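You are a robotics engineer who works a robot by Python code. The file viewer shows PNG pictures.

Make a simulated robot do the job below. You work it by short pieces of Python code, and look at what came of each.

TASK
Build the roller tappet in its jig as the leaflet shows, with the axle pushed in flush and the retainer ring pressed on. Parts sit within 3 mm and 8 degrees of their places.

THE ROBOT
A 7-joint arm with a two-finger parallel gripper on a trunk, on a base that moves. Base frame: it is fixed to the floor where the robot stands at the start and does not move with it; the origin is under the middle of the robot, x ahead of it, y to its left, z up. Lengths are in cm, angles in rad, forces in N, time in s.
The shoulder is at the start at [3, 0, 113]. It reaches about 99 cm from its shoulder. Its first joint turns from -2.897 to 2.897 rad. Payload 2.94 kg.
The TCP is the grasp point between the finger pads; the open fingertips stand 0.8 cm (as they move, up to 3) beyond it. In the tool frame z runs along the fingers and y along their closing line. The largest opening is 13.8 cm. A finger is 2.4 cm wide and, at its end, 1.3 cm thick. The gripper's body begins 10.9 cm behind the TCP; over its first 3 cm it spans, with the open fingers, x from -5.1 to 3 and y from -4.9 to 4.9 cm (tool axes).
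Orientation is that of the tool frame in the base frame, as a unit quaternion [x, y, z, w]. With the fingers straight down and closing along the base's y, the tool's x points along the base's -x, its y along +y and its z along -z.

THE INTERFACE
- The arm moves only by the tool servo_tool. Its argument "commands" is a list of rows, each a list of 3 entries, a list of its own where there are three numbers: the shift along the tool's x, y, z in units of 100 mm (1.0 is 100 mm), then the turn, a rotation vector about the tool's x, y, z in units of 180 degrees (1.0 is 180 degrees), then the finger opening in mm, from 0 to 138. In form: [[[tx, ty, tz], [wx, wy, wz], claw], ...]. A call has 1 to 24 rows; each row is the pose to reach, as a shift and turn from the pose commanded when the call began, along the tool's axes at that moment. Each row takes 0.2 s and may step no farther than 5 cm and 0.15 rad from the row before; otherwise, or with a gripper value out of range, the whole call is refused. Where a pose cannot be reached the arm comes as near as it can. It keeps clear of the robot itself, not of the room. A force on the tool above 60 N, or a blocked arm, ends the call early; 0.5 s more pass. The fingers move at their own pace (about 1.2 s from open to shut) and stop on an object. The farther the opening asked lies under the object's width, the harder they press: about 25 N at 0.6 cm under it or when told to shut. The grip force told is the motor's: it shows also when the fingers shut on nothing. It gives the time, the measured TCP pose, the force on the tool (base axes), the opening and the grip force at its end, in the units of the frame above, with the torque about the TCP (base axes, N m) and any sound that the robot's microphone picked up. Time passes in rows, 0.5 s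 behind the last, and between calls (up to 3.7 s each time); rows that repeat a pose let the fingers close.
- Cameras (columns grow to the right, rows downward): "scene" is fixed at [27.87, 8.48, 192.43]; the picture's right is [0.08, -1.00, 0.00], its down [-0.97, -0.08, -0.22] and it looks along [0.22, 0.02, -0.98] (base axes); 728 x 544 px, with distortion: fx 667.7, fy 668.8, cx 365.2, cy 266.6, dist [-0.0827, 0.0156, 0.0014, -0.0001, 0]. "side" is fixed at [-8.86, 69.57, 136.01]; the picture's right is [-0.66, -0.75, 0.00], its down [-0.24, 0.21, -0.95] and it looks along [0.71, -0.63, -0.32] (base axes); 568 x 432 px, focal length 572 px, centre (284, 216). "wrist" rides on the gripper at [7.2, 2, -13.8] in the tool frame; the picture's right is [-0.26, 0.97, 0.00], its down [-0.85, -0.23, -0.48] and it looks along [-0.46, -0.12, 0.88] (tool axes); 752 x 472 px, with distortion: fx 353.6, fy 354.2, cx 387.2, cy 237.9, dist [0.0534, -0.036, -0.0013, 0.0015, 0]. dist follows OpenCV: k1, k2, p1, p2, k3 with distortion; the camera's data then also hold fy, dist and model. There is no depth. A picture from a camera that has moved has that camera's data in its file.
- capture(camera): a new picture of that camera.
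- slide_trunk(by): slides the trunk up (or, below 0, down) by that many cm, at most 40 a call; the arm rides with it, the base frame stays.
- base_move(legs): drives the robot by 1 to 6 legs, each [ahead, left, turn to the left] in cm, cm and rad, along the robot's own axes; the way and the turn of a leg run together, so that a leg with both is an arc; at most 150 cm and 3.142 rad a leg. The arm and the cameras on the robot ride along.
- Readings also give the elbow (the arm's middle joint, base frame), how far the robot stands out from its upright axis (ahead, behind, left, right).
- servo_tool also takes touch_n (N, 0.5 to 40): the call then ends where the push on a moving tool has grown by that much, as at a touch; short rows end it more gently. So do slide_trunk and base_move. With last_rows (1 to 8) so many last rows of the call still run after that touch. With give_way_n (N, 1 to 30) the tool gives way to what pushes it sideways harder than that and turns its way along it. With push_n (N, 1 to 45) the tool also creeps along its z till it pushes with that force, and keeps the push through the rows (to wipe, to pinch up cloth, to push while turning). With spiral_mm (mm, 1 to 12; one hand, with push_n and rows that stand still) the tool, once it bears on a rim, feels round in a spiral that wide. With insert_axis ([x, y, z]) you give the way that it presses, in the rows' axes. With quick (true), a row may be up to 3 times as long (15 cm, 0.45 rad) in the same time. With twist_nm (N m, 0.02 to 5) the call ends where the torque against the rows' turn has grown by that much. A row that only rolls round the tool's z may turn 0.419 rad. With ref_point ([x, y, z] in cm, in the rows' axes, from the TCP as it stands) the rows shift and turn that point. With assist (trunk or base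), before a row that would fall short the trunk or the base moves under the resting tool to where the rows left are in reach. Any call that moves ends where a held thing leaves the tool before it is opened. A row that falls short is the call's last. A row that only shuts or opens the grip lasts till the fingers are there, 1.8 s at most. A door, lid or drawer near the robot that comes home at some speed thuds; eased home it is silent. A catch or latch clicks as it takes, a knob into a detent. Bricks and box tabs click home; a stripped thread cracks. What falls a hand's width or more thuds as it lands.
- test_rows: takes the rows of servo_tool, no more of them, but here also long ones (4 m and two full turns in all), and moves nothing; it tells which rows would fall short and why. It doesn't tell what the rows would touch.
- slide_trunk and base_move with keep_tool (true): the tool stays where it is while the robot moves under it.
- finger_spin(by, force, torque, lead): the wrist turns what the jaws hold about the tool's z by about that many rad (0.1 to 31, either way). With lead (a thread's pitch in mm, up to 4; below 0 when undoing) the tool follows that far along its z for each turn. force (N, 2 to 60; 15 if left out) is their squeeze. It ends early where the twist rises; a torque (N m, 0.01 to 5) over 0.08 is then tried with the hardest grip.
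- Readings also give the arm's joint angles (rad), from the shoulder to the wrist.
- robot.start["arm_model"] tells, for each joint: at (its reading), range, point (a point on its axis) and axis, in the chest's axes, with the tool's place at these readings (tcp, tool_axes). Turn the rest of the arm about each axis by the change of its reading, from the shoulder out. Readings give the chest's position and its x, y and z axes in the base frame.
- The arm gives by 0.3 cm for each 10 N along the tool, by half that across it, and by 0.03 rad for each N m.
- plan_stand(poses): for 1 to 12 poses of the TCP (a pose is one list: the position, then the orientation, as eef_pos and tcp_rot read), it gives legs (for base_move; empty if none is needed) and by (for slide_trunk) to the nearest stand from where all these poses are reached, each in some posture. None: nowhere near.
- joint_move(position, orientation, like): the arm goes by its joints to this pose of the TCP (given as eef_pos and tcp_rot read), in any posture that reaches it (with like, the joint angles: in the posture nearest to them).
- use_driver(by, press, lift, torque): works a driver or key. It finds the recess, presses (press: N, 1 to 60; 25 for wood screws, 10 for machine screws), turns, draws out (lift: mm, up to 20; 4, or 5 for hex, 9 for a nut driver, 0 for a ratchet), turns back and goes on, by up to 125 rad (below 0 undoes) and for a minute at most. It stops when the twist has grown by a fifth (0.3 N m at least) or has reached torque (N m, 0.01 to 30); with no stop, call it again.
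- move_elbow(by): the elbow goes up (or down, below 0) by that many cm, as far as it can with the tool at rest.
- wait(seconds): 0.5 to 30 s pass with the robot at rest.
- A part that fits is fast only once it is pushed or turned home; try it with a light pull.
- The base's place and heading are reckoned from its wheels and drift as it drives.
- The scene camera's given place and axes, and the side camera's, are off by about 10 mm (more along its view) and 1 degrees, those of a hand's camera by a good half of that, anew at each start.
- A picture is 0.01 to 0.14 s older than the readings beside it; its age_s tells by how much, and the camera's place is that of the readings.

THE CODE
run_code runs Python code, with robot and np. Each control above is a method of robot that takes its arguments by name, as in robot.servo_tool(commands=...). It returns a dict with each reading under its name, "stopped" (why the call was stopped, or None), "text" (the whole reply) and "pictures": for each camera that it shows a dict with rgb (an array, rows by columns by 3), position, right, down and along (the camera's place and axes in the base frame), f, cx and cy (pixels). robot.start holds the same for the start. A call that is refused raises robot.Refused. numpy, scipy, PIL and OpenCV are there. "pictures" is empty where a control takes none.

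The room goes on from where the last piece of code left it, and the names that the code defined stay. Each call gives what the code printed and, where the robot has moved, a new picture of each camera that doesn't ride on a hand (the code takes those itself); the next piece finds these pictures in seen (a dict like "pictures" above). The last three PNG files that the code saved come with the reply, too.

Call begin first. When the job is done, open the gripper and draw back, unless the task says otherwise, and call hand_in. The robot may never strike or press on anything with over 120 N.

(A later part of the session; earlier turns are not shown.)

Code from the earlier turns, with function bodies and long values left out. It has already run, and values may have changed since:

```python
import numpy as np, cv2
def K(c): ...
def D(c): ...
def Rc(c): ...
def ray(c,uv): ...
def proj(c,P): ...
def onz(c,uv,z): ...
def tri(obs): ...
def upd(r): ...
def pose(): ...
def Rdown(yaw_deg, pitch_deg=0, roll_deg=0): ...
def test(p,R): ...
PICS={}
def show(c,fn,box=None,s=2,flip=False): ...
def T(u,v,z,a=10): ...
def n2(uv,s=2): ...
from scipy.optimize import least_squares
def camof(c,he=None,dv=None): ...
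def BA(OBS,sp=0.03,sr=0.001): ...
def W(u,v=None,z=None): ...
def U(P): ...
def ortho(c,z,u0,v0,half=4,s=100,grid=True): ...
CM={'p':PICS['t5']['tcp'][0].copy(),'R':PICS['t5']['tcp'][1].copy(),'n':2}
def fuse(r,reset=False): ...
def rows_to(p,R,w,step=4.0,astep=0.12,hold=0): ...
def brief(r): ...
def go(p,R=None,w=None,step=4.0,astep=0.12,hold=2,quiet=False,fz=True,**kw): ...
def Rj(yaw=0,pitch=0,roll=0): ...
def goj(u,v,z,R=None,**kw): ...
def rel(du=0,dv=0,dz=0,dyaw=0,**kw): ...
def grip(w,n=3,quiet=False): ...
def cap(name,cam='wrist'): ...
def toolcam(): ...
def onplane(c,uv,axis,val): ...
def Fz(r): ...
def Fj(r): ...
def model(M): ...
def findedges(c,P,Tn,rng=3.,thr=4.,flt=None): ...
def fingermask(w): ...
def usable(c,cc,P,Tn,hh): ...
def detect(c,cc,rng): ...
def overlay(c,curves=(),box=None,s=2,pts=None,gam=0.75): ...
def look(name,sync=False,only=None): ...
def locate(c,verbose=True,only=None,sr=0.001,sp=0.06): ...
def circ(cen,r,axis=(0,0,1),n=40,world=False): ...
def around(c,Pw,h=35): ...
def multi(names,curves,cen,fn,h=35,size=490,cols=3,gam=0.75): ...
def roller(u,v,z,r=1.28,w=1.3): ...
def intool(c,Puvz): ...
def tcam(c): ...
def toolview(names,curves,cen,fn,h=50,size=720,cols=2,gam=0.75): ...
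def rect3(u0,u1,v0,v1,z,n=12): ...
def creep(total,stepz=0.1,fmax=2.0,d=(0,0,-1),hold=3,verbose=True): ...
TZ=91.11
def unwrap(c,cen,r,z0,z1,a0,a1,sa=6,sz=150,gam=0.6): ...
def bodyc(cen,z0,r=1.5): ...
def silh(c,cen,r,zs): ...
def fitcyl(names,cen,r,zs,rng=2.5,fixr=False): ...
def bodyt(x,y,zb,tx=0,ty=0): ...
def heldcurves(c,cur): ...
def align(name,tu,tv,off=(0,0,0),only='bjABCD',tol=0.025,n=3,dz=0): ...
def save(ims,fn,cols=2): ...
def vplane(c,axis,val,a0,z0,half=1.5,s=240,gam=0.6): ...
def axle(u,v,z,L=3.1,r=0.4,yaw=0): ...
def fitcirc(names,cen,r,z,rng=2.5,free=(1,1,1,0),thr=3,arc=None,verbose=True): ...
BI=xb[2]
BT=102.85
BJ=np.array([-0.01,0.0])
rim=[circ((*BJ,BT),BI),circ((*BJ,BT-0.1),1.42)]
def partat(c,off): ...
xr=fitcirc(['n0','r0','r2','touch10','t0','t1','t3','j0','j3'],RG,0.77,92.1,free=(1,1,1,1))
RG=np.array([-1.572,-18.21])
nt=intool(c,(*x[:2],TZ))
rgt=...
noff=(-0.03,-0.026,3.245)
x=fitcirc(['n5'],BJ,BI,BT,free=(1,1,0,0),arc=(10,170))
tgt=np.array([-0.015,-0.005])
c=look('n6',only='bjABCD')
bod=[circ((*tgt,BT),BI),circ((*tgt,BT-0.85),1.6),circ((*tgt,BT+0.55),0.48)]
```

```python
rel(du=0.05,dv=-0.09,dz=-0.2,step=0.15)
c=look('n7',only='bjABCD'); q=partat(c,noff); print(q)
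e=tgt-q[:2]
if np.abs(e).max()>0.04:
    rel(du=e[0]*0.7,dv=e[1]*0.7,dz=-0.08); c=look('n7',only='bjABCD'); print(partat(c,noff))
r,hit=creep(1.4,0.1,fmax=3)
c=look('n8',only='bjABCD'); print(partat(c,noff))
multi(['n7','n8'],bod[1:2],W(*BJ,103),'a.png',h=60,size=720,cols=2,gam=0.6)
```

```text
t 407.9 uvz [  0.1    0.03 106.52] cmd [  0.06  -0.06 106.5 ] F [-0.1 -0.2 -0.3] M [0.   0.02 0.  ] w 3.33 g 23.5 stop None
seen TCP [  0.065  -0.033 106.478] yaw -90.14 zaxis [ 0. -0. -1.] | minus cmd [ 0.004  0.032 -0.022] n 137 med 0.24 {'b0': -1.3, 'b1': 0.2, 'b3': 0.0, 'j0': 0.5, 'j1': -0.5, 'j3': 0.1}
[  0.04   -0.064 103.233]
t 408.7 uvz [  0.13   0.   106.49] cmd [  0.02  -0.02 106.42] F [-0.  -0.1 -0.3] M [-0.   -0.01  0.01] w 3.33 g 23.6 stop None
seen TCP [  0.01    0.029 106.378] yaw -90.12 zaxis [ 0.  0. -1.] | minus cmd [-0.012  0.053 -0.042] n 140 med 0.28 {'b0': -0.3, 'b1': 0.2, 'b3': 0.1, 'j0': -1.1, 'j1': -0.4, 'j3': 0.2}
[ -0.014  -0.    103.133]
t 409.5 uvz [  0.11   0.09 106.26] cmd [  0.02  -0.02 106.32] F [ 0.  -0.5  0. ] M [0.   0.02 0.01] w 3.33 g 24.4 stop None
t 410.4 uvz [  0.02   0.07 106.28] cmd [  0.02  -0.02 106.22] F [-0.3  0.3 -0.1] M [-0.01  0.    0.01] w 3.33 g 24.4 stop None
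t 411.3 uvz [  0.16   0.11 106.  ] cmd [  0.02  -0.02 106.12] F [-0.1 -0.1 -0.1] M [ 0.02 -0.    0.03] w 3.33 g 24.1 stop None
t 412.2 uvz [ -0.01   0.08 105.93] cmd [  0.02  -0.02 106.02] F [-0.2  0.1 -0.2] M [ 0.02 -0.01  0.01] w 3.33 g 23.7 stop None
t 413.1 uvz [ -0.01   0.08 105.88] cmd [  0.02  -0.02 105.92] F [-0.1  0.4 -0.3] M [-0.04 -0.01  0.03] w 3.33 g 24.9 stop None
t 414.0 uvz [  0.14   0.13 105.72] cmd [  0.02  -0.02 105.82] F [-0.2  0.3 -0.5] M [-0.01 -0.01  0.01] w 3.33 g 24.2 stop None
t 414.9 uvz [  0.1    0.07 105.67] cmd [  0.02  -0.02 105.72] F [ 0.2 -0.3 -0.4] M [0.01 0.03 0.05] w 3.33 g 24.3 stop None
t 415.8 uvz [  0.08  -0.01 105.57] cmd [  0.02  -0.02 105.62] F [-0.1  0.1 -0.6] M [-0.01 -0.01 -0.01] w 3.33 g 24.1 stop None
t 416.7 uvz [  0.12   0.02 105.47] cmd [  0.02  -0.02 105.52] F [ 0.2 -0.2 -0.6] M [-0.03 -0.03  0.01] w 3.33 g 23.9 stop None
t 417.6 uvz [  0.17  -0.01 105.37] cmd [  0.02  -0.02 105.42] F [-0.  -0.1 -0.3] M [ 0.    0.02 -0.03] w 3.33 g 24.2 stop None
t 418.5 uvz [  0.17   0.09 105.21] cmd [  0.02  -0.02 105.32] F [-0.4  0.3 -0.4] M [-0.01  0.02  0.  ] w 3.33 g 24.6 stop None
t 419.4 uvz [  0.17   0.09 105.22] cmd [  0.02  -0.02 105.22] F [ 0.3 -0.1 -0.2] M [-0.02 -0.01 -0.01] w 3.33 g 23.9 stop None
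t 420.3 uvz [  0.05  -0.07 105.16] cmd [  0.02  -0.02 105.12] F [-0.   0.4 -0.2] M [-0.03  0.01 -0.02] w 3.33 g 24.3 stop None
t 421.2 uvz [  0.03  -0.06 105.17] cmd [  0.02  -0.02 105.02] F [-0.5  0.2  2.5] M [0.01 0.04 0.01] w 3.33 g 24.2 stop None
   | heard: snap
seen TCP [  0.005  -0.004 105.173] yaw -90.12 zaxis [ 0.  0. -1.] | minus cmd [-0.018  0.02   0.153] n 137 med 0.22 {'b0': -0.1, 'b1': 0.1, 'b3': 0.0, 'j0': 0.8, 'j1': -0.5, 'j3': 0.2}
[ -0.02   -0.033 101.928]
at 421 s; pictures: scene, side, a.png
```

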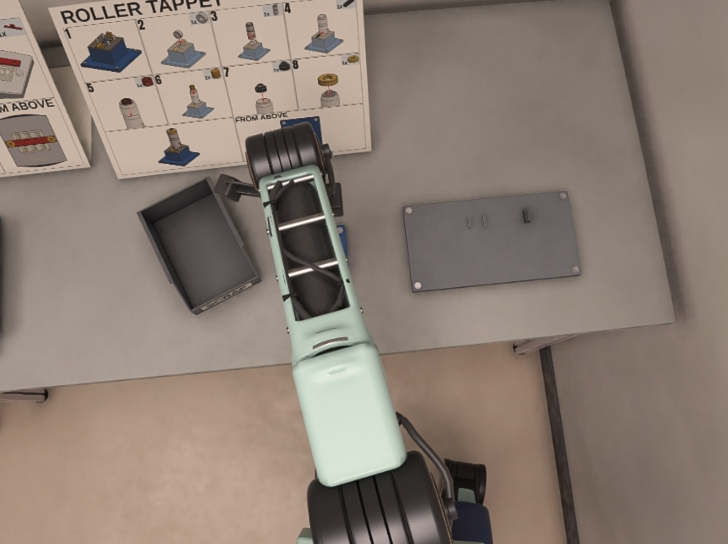

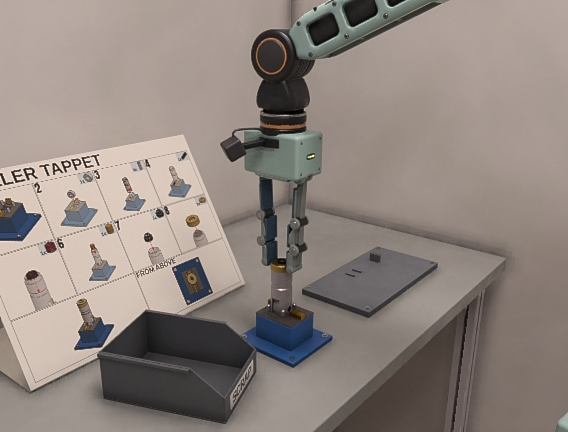

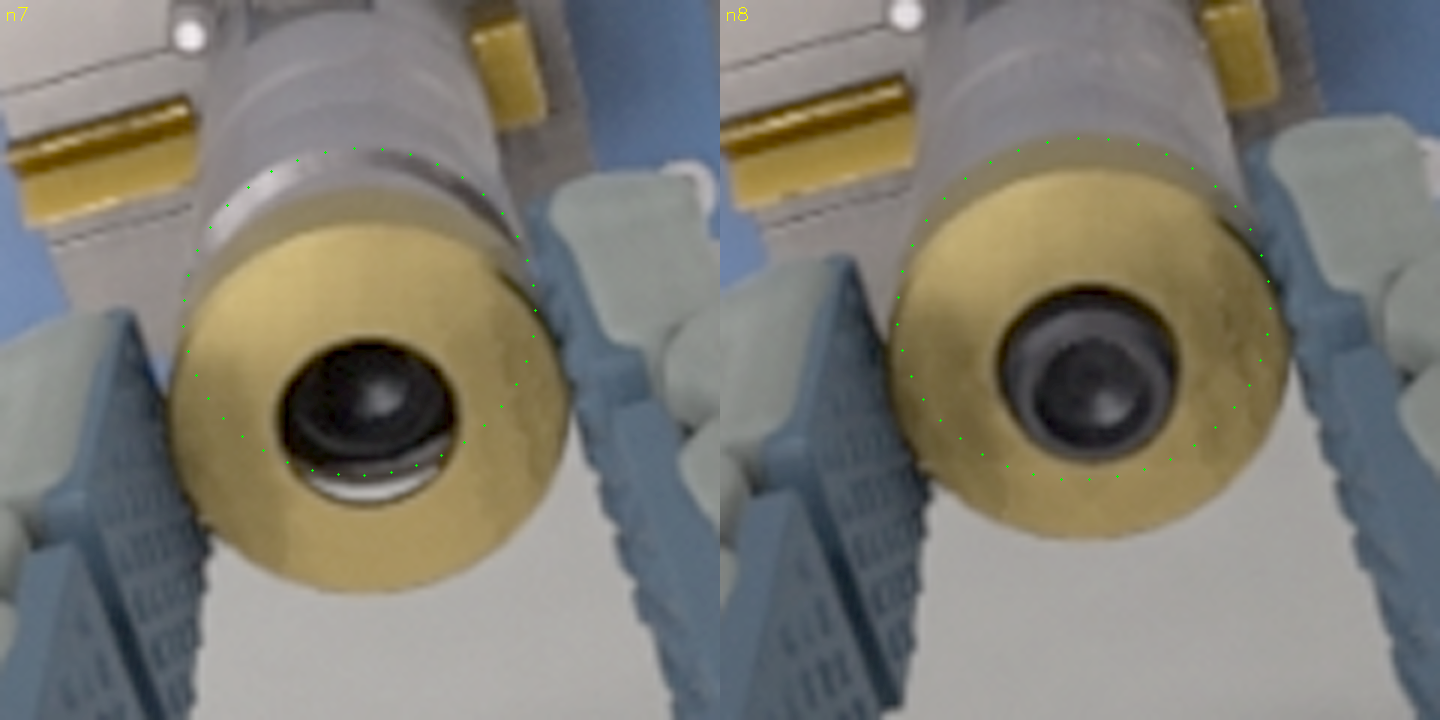

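```python
r,hit=creep(0.7,0.1,fmax=12)
c=look('n9',only='bjABCD'); print(partat(c,noff))
zc=U(c['true'][0])[2]
rel(dz=105.17-U(CM['p'])[2],step=0.1,hold=3)
for i in range(3):
    r=rel(dz=0.08,hold=4)
c=look('n10',only='bjABCD'); print(partat(c,noff))
toolview(['n9','n10'],[],[0,0,4],'a.png',h=70,gam=0.6)
```

```text
t 422.1 uvz [  0.02  -0.06 105.17] cmd [  0.02  -0.02 104.92] F [-0.4  0.2  4.2] M [-0.    0.03  0.  ] w 3.33 g 23.9 stop None
t 423.0 uvz [  0.02  -0.07 105.17] cmd [  0.02  -0.02 104.82] F [-0.2 -0.1  6.6] M [ 0.01  0.07 -0.03] w 3.33 g 24.4 stop None
t 423.9 uvz [  0.02  -0.07 105.17] cmd [  0.02  -0.02 104.72] F [-0.7 -0.   8.2] M [-0.01  0.09  0.01] w 3.33 g 24.4 stop None
t 424.8 uvz [  0.02  -0.07 105.16] cmd [  0.02  -0.02 104.62] F [-0.9  0.2  9.8] M [0.   0.01 0.02] w 3.33 g 24.4 stop None
!! off by [ 0.001 -0.043  0.63 ]
t 425.7 uvz [  0.02  -0.07 105.15] cmd [  0.02  -0.02 104.52] F [-0.5 -0.3 11.4] M [-0.01  0.02  0.07] w 3.33 g 24.6 stop None
!! off by [-0.109  0.037  0.59 ]
t 426.6 uvz [ -0.08   0.03 105.01] cmd [  0.02  -0.02 104.42] F [-1.  -0.  11.7] M [0.01 0.04 0.07] w 3.33 g 24.7 stop None
!! off by [-0.009  0.147  0.72 ]
t 427.5 uvz [  0.04   0.12 105.04] cmd [  0.02  -0.02 104.32] F [-0.7  0.2 11.4] M [0.01 0.05 0.09] w 3.33 g 23.5 stop None
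seen TCP [  0.009  -0.014 104.872] yaw -90.04 zaxis [ 0.003  0.001 -1.   ] | minus cmd [-0.013  0.009  0.552] n 137 med 0.35 {'b0': -0.2, 'b1': 0.5, 'b3': 0.2, 'j0': 0.5, 'j1': -0.4, 'j3': 0.5}
[ -0.008  -0.041 101.627]
t 430.0 uvz [  0.02   0.08 104.94] cmd [  0.02  -0.02 105.17] F [ 0.1 -0.  -3.5] M [0.02 0.04 0.  ] w 3.33 g 23.3 stop None
t 431.1 uvz [  0.14   0.04 104.96] cmd [  0.02  -0.02 105.25] F [ 0.2 -0.1 -4.4] M [ 0.01 -0.01 -0.01] w 3.33 g 23.8 stop None
t 432.2 uvz [  0.17   0.05 105.  ] cmd [  0.02  -0.02 105.33] F [-0.2  0.4 -4.4] M [-0.04  0.03  0.  ] w 3.33 g 23.8 stop None
t 433.3 uvz [  0.04   0.07 105.13] cmd [  0.02  -0.02 105.41] F [-0.1 -0.1 -4.3] M [-0.03 -0.03  0.  ] w 3.33 g 24.0 stop None
seen TCP [ -0.03    0.024 105.283] yaw -90.12 zaxis [ 0.001  0.    -1.   ] | minus cmd [-0.053  0.048 -0.127] n 133 med 0.18 {'b0': 0.3, 'b1': -0.0, 'b3': 0.0, 'j0': -0.4, 'j1': -0.4, 'j3': 0.1}
[ -0.052  -0.005 102.038]
at 433 s; pictures: scene, side, a.png
```

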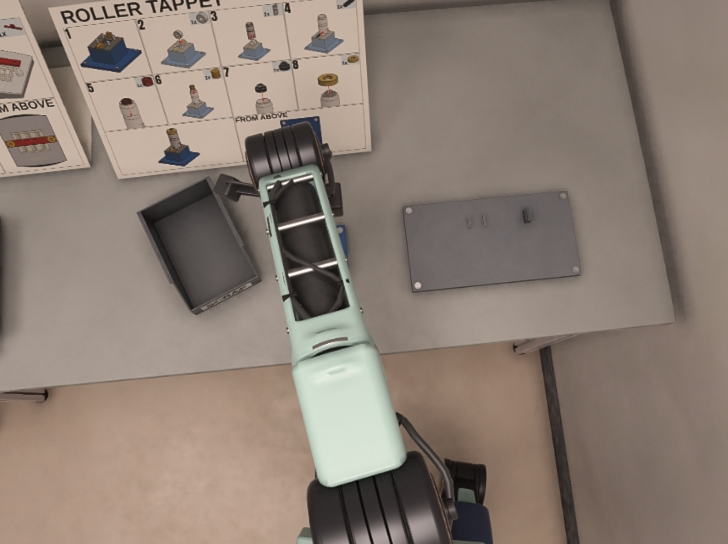

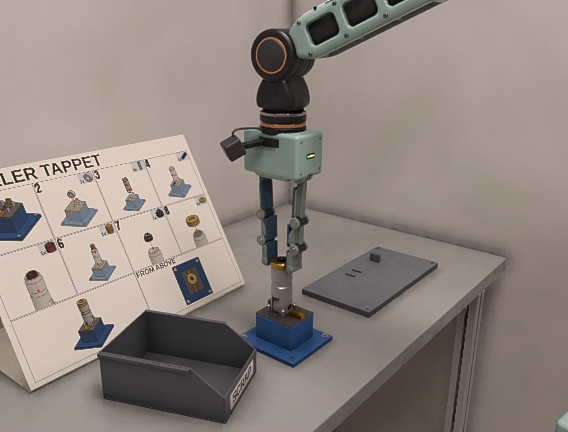

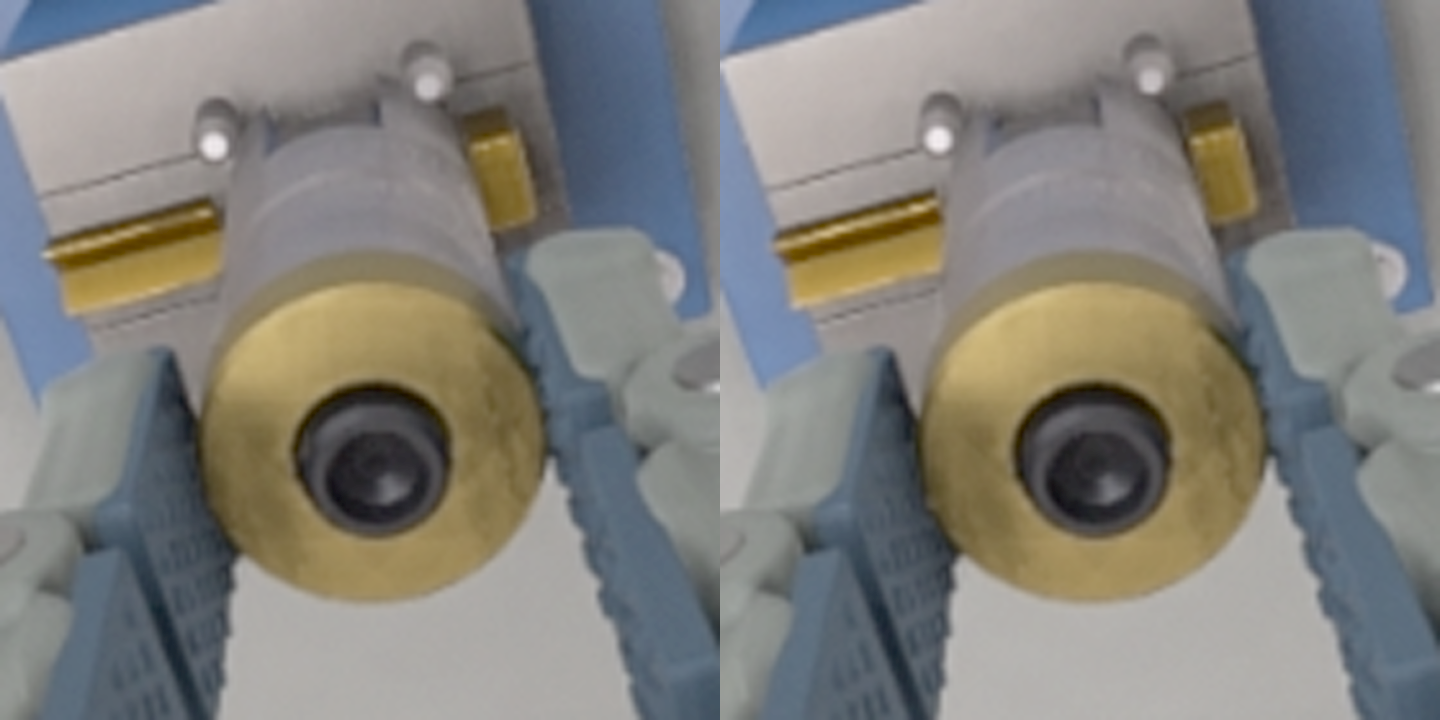

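```python
def ringintool(k):
    c=tcam(PICS[k]); x=np.array([-0.03,-0.026,2.21]); th=np.arange(48)*np.pi/24
    far=(np.cos(th)<-0.2)
    def pts(y): return np.vstack([np.c_[y[0]+0.76*np.cos(th),y[1]+0.76*np.sin(th),np.full(48,y[2])],np.c_[y[0]+1.665*np.cos(th),y[1]+1.665*np.sin(th),np.full(48,y[2]+0.08)][far]])
    Tn=np.c_[-np.sin(th),np.cos(th),0*th]; Tn=np.vstack([Tn,Tn[far]])
    for rng in (5,3,2):
        e,n,ok=findedges(c,pts(x),Tn,rng)
        s=least_squares(lambda y:np.r_[((proj(c,pts(y))-e)*n).sum(1)[ok],(y[0]+0.03)*100],x,loss='soft_l1',f_scale=0.3); x=s.x
    return x
for k in ('n4','n7','n8','n9','n10'):
    x=ringintool(k); print(k,x,'ring top in jig',partat(PICS[k],x))
r,hit=creep(0.9,0.07,fmax=1.0,hold=4)
c=look('n11',only='bjABCD'); x=ringintool('n11'); print(x,partat(c,x))
```

```text
n4 [-0.029 -0.03   2.198] ring top in jig [ -1.622 -18.253  96.819]
n7 [-0.03  -0.025  2.19 ] ring top in jig [ -0.013  -0.    104.188]
n8 [-0.029 -0.027  2.171] ring top in jig [ -0.022  -0.033 103.002]
n9 [-0.029 -0.028  1.958] ring top in jig [ -0.014  -0.041 102.913]
n10 [-0.029 -0.027  1.958] ring top in jig [ -0.055  -0.005 103.325]
t 434.4 uvz [  0.07   0.02 105.17] cmd [  0.02  -0.02 105.34] F [-0.1  0.1 -4.1] M [ 0.    0.   -0.02] w 3.33 g 24.3 stop None
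t 435.5 uvz [  0.1    0.03 105.12] cmd [  0.02  -0.02 105.27] F [-0.1  0.  -4.4] M [-0.01  0.02  0.04] w 3.33 g 23.7 stop None
t 436.6 uvz [  0.16   0.02 104.98] cmd [  0.02  -0.02 105.2 ] F [-0.   0.3 -4.2] M [0.   0.01 0.01] w 3.33 g 23.2 stop None
t 437.7 uvz [  0.16   0.02 104.98] cmd [  0.02  -0.02 105.13] F [-0.2  0.1 -4.1] M [-0.01 -0.02  0.01] w 3.33 g 23.8 stop None
t 438.8 uvz [  0.     0.08 104.88] cmd [  0.02  -0.02 105.06] F [-0.2 -0.3 -2.6] M [-0.   -0.02  0.01] w 3.33 g 23.8 stop None
t 439.9 uvz [  0.     0.08 104.88] cmd [  0.02  -0.02 104.99] F [-0.3 -0.4 -2.3] M [-0.02  0.    0.05] w 3.33 g 23.9 stop None
t 441.0 uvz [ -0.01   0.07 104.88] cmd [  0.02  -0.02 104.92] F [-0.5  0.1 -0.3] M [-0.03 -0.06 -0.01] w 3.33 g 24.0 stop None
t 442.1 uvz [ -0.03   0.06 104.87] cmd [  0.02  -0.02 104.85] F [-0.4  0.1  2.3] M [ 0.01 -0.05  0.  ] w 3.33 g 23.8 stop None
seen TCP [  0.015   0.019 104.925] yaw -90.11 zaxis [ 0.002 -0.    -1.   ] | minus cmd [-0.008  0.043  0.075] n 137 med 0.29 {'b0': -0.3, 'b1': 0.3, 'b3': 0.1, 'j0': 0.9, 'j1': -0.4, 'j3': 0.3}
[-0.029 -0.027  1.958] [ -0.009  -0.011 102.966]
at 442 s; pictures: scene, side
```

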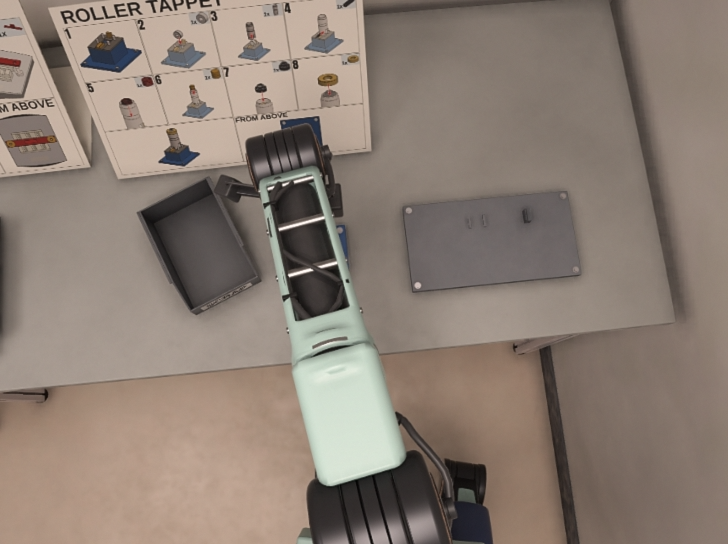

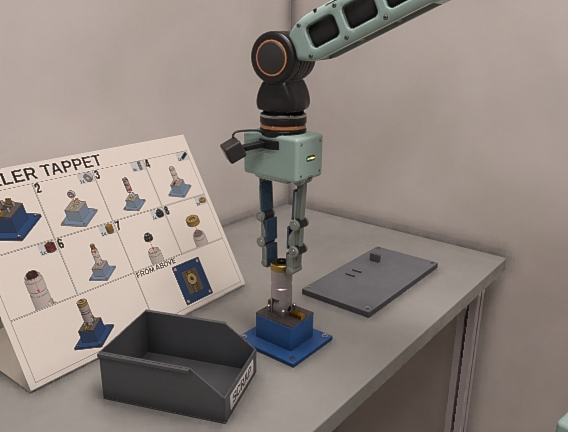

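```python
rel(dz=0.07)
grip(38,n=4); grip(55)
rel(dz=4,step=0.8); grip(138)
goj(-3.3,0,108,Rj(-90,0),quiet=True)
goj(-3.3,1.0,102,Rj(-90,15))
c=look('z0',only='bjABCD')
goj(-3.3,0,108,Rj(-90,0),quiet=True)
goj(-5,0,108,Rj(9,10),quiet=True)
goj(-3,0,101.5,Rj(9,28))
c=look('z1',only='bjABCD')
x=fitcirc(['z0','z1'],BJ,0.76,103.0,free=(1,1,0,1))
y=fitcyl(['z0','z1'],BJ,1.596,np.r_[np.arange(97.7,98.9,0.15),np.arange(100.2,101.5,0.15)],fixr=True)
save([overlay(PICS[k]['cal'],[],around(PICS[k]['cal'],W(0,0,99),105),3.5,gam=0.7)[::-1,::-1] for k in('z0','z1')],'a.png')
save([vplane(PICS[k]['cal'],0,-1.6,0,95.8) for k in('h1','z1')]+[vplane(PICS[k]['cal'],1,0,-1.6,95.9) for k in('h2','z0')],'b.png')
```

```text
t 442.8 uvz [ -0.03   0.06 104.86] cmd [  0.02  -0.02 104.92] F [-0.3 -0.   0.8] M [-0.02 -0.04  0.05] w 3.33 g 24.3 stop None
t 444.0 uvz [ -0.03   0.06 104.86] cmd [  0.02  -0.02 104.92] F [-0.2 -0.   0. ] M [ 0.01  0.01 -0.02] w 3.76 g 0.0 stop None
t 445.2 uvz [ -0.03   0.06 104.86] cmd [  0.02  -0.02 104.92] F [ 0.1  0.  -0.1] M [0.04 0.03 0.02] w 5.54 g 0.0 stop None
t 446.7 uvz [ -0.03   0.09 108.89] cmd [  0.02  -0.02 108.92] F [-0.4 -0.2  0.2] M [ 0.02 -0.01  0.01] w 5.54 g 0.1 stop None
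t 448.3 uvz [ -0.03   0.09 108.88] cmd [  0.02  -0.02 108.92] F [-0.1 -0.1  0.1] M [-0.   -0.01  0.  ] w 13.79 g 0.0 stop None
t 450.2 uvz [ -3.26   1.02 102.04] cmd [ -3.29   1.   102.  ] F [-0.3 -0.4 -0.8] M [ 0.01 -0.01  0.02] w 13.79 g 0.1 stop None
seen TCP [ -3.288   1.001 101.987] yaw -90.21 zaxis [-0.    -0.261 -0.965] | minus cmd [ 0.007 -0.002 -0.018] n 207 med 0.18 {'b0': 0.1, 'b1': 0.0, 'b3': 0.2, 'j0': 0.3, 'j1': -0.5, 'j3': -0.3}
t 456.3 uvz [ -3.15   0.03 101.39] cmd [ -3.02   0.   101.49] F [ 0.1  0.2 -0.3] M [ 0.03 -0.01 -0.01] w 13.79 g 0.1 stop None
seen TCP [ -3.069   0.01  101.523] yaw 9.02 zaxis [ 0.461  0.071 -0.884] | minus cmd [-0.051  0.007  0.036] n 247 med 0.16 {'b0': 0.1, 'b1': -0.1, 'b2': 0.2, 'b3': 0.6, 'j0': -0.2, 'j1': 0.5, 'j2': -0.0}
circle ['z0', 'z1'] [  0.001   0.002   0.76  103.047] med 0.17 74
cyl [0.002 0.01  1.596] med 0.10715927539352585 73
at 456 s; pictures: scene, side, a.png, b.png
```

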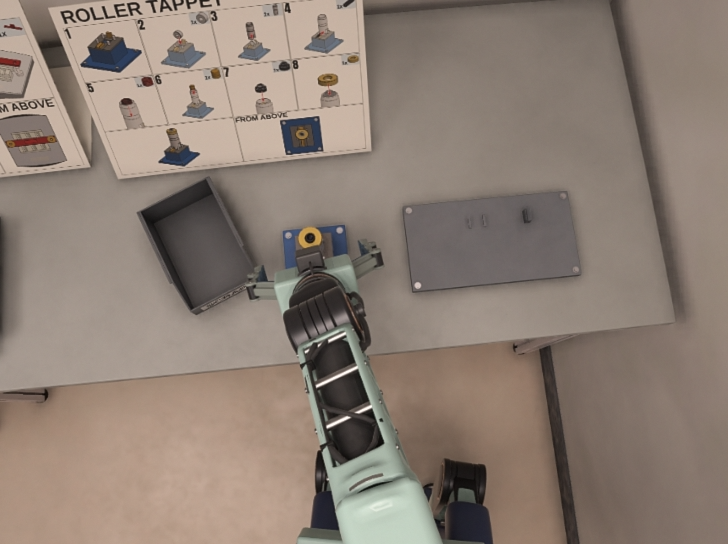

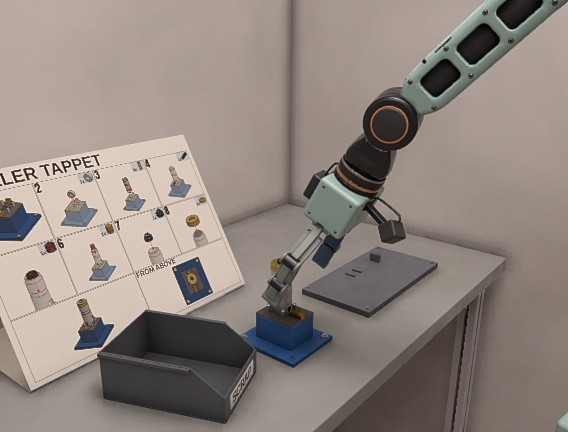

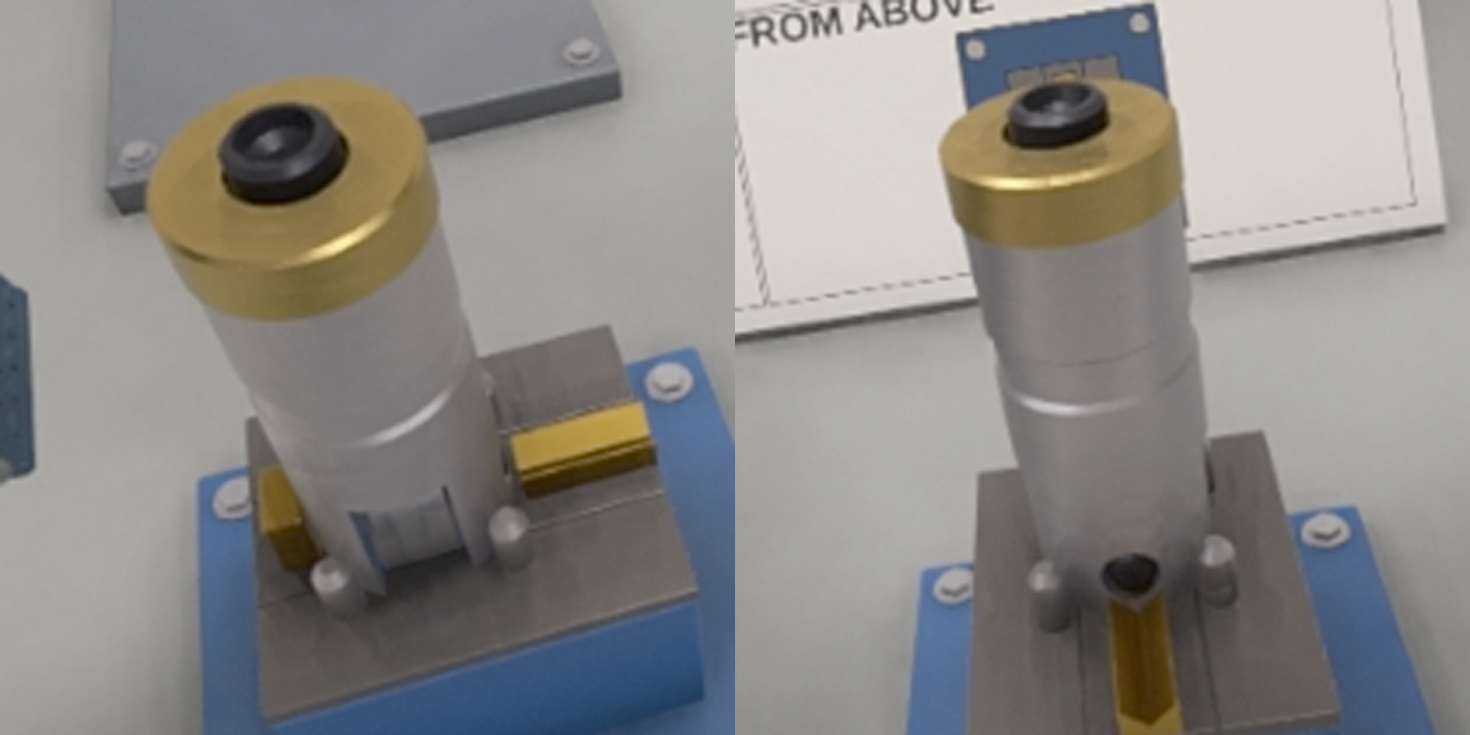

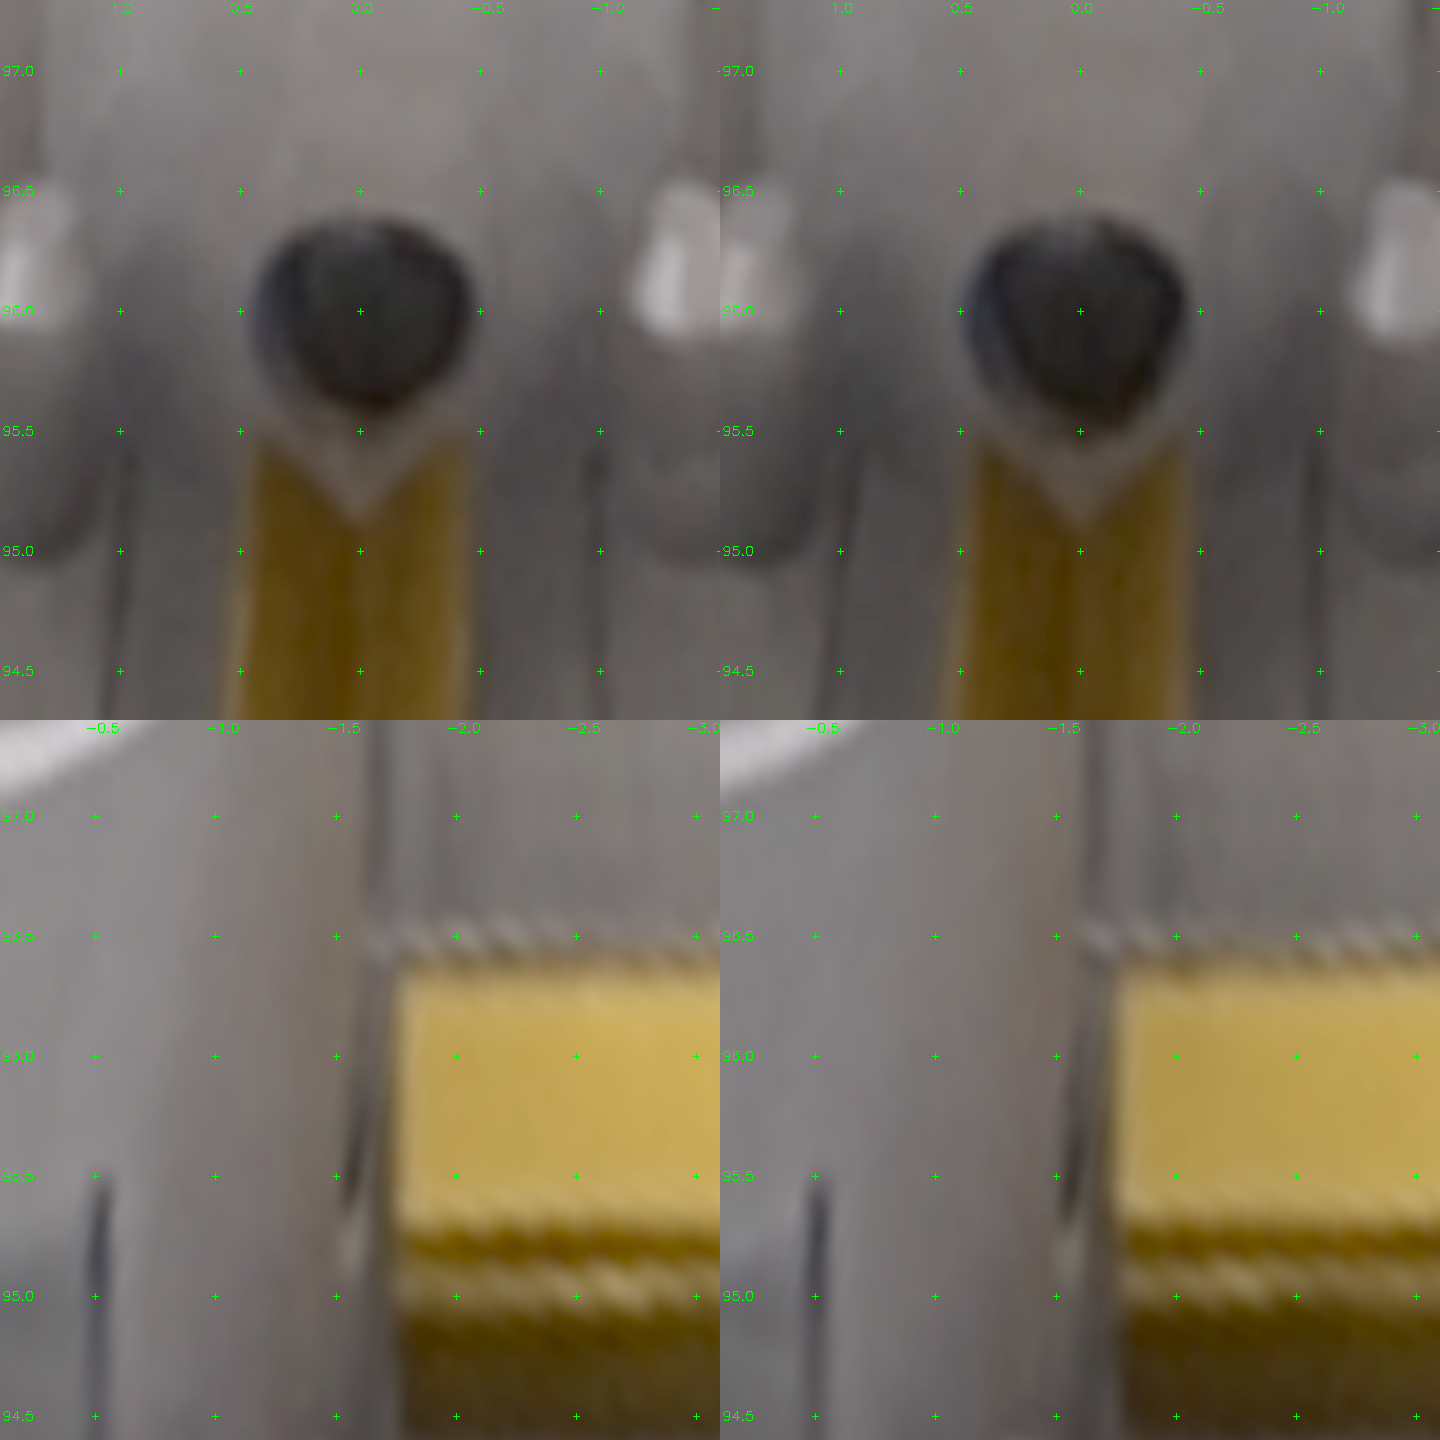

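```python
goj(-7,0,108,Rj(9,15),quiet=True)
go([45,-5,118],Rdown(5,0),quiet=True)
go([40,-20,121],Rdown(0,0),w=138)
a=cap('endside','side'); b=cap('endscene','scene')
save([cv2.resize(a['rgb'][240:380,215:355],None,fx=5,fy=5,interpolation=cv2.INTER_CUBIC),cv2.resize(b['rgb'][190:330,245:385],None,fx=5,fy=5,interpolation=cv2.INTER_CUBIC)],'a.png')
```

```text
t 460.9 uvz [-17.25 -35.84 121.1 ] cmd [-17.35 -35.78 121.01] F [-0.1 -0.4  0.3] M [-0.01  0.    0.02] w 13.79 g 0.0 stop None
at 461 s; pictures: scene, side, a.png
```

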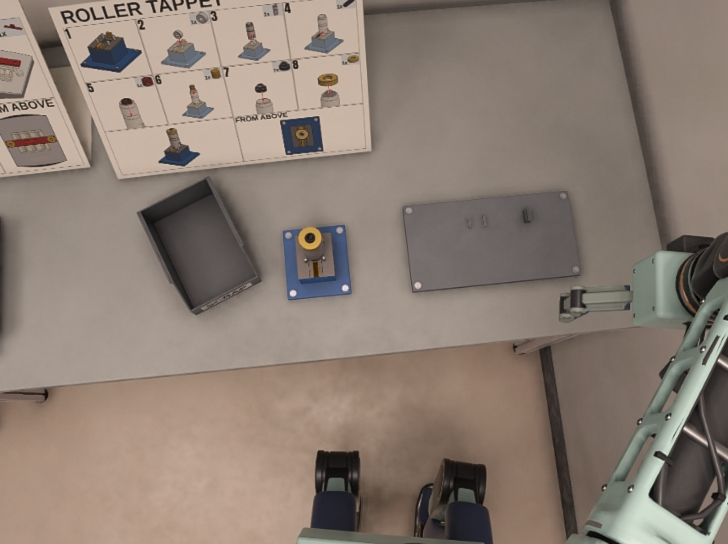

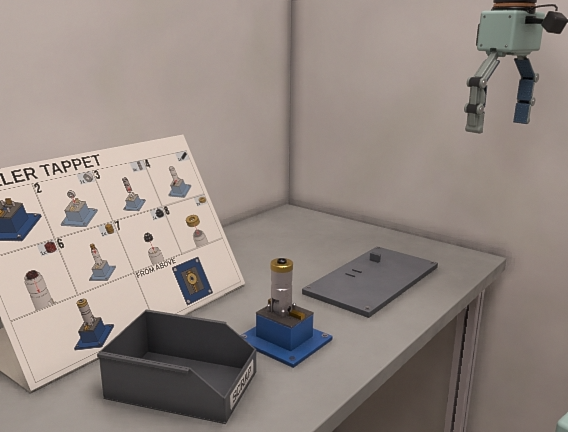

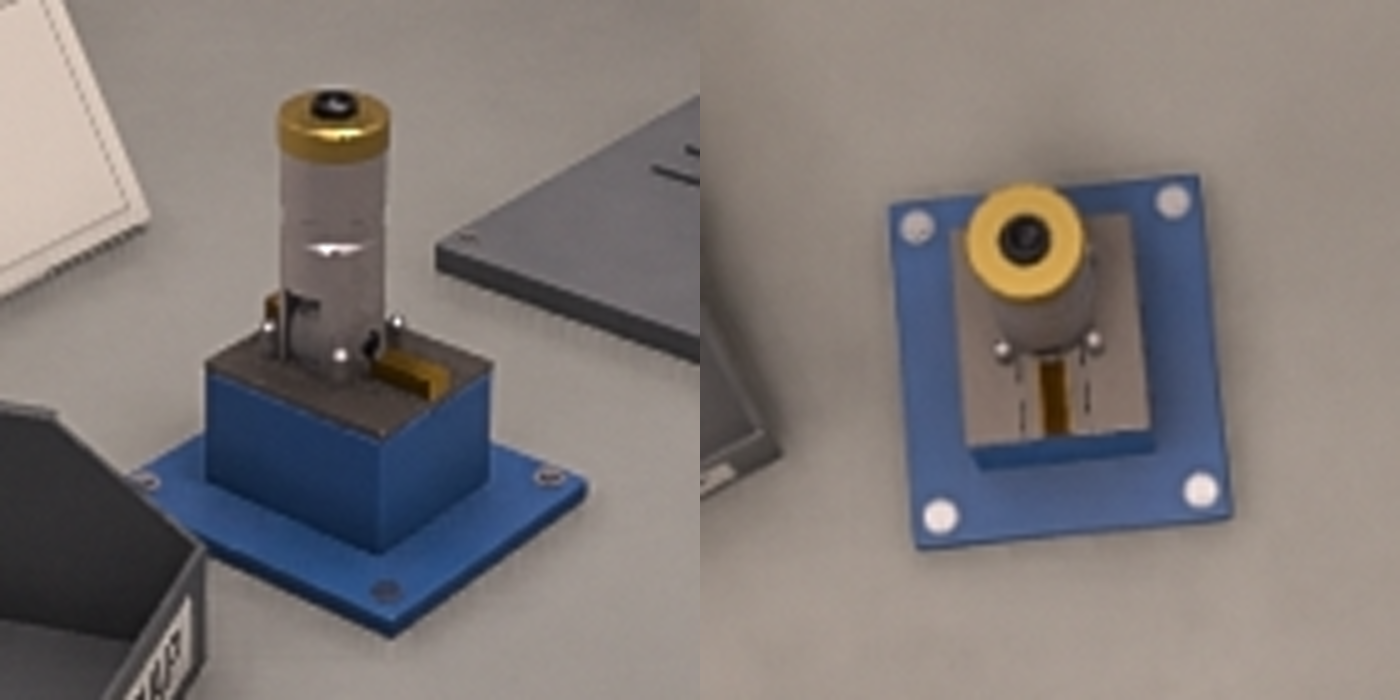

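Request:
hand_in()

```text
Handed in.
```

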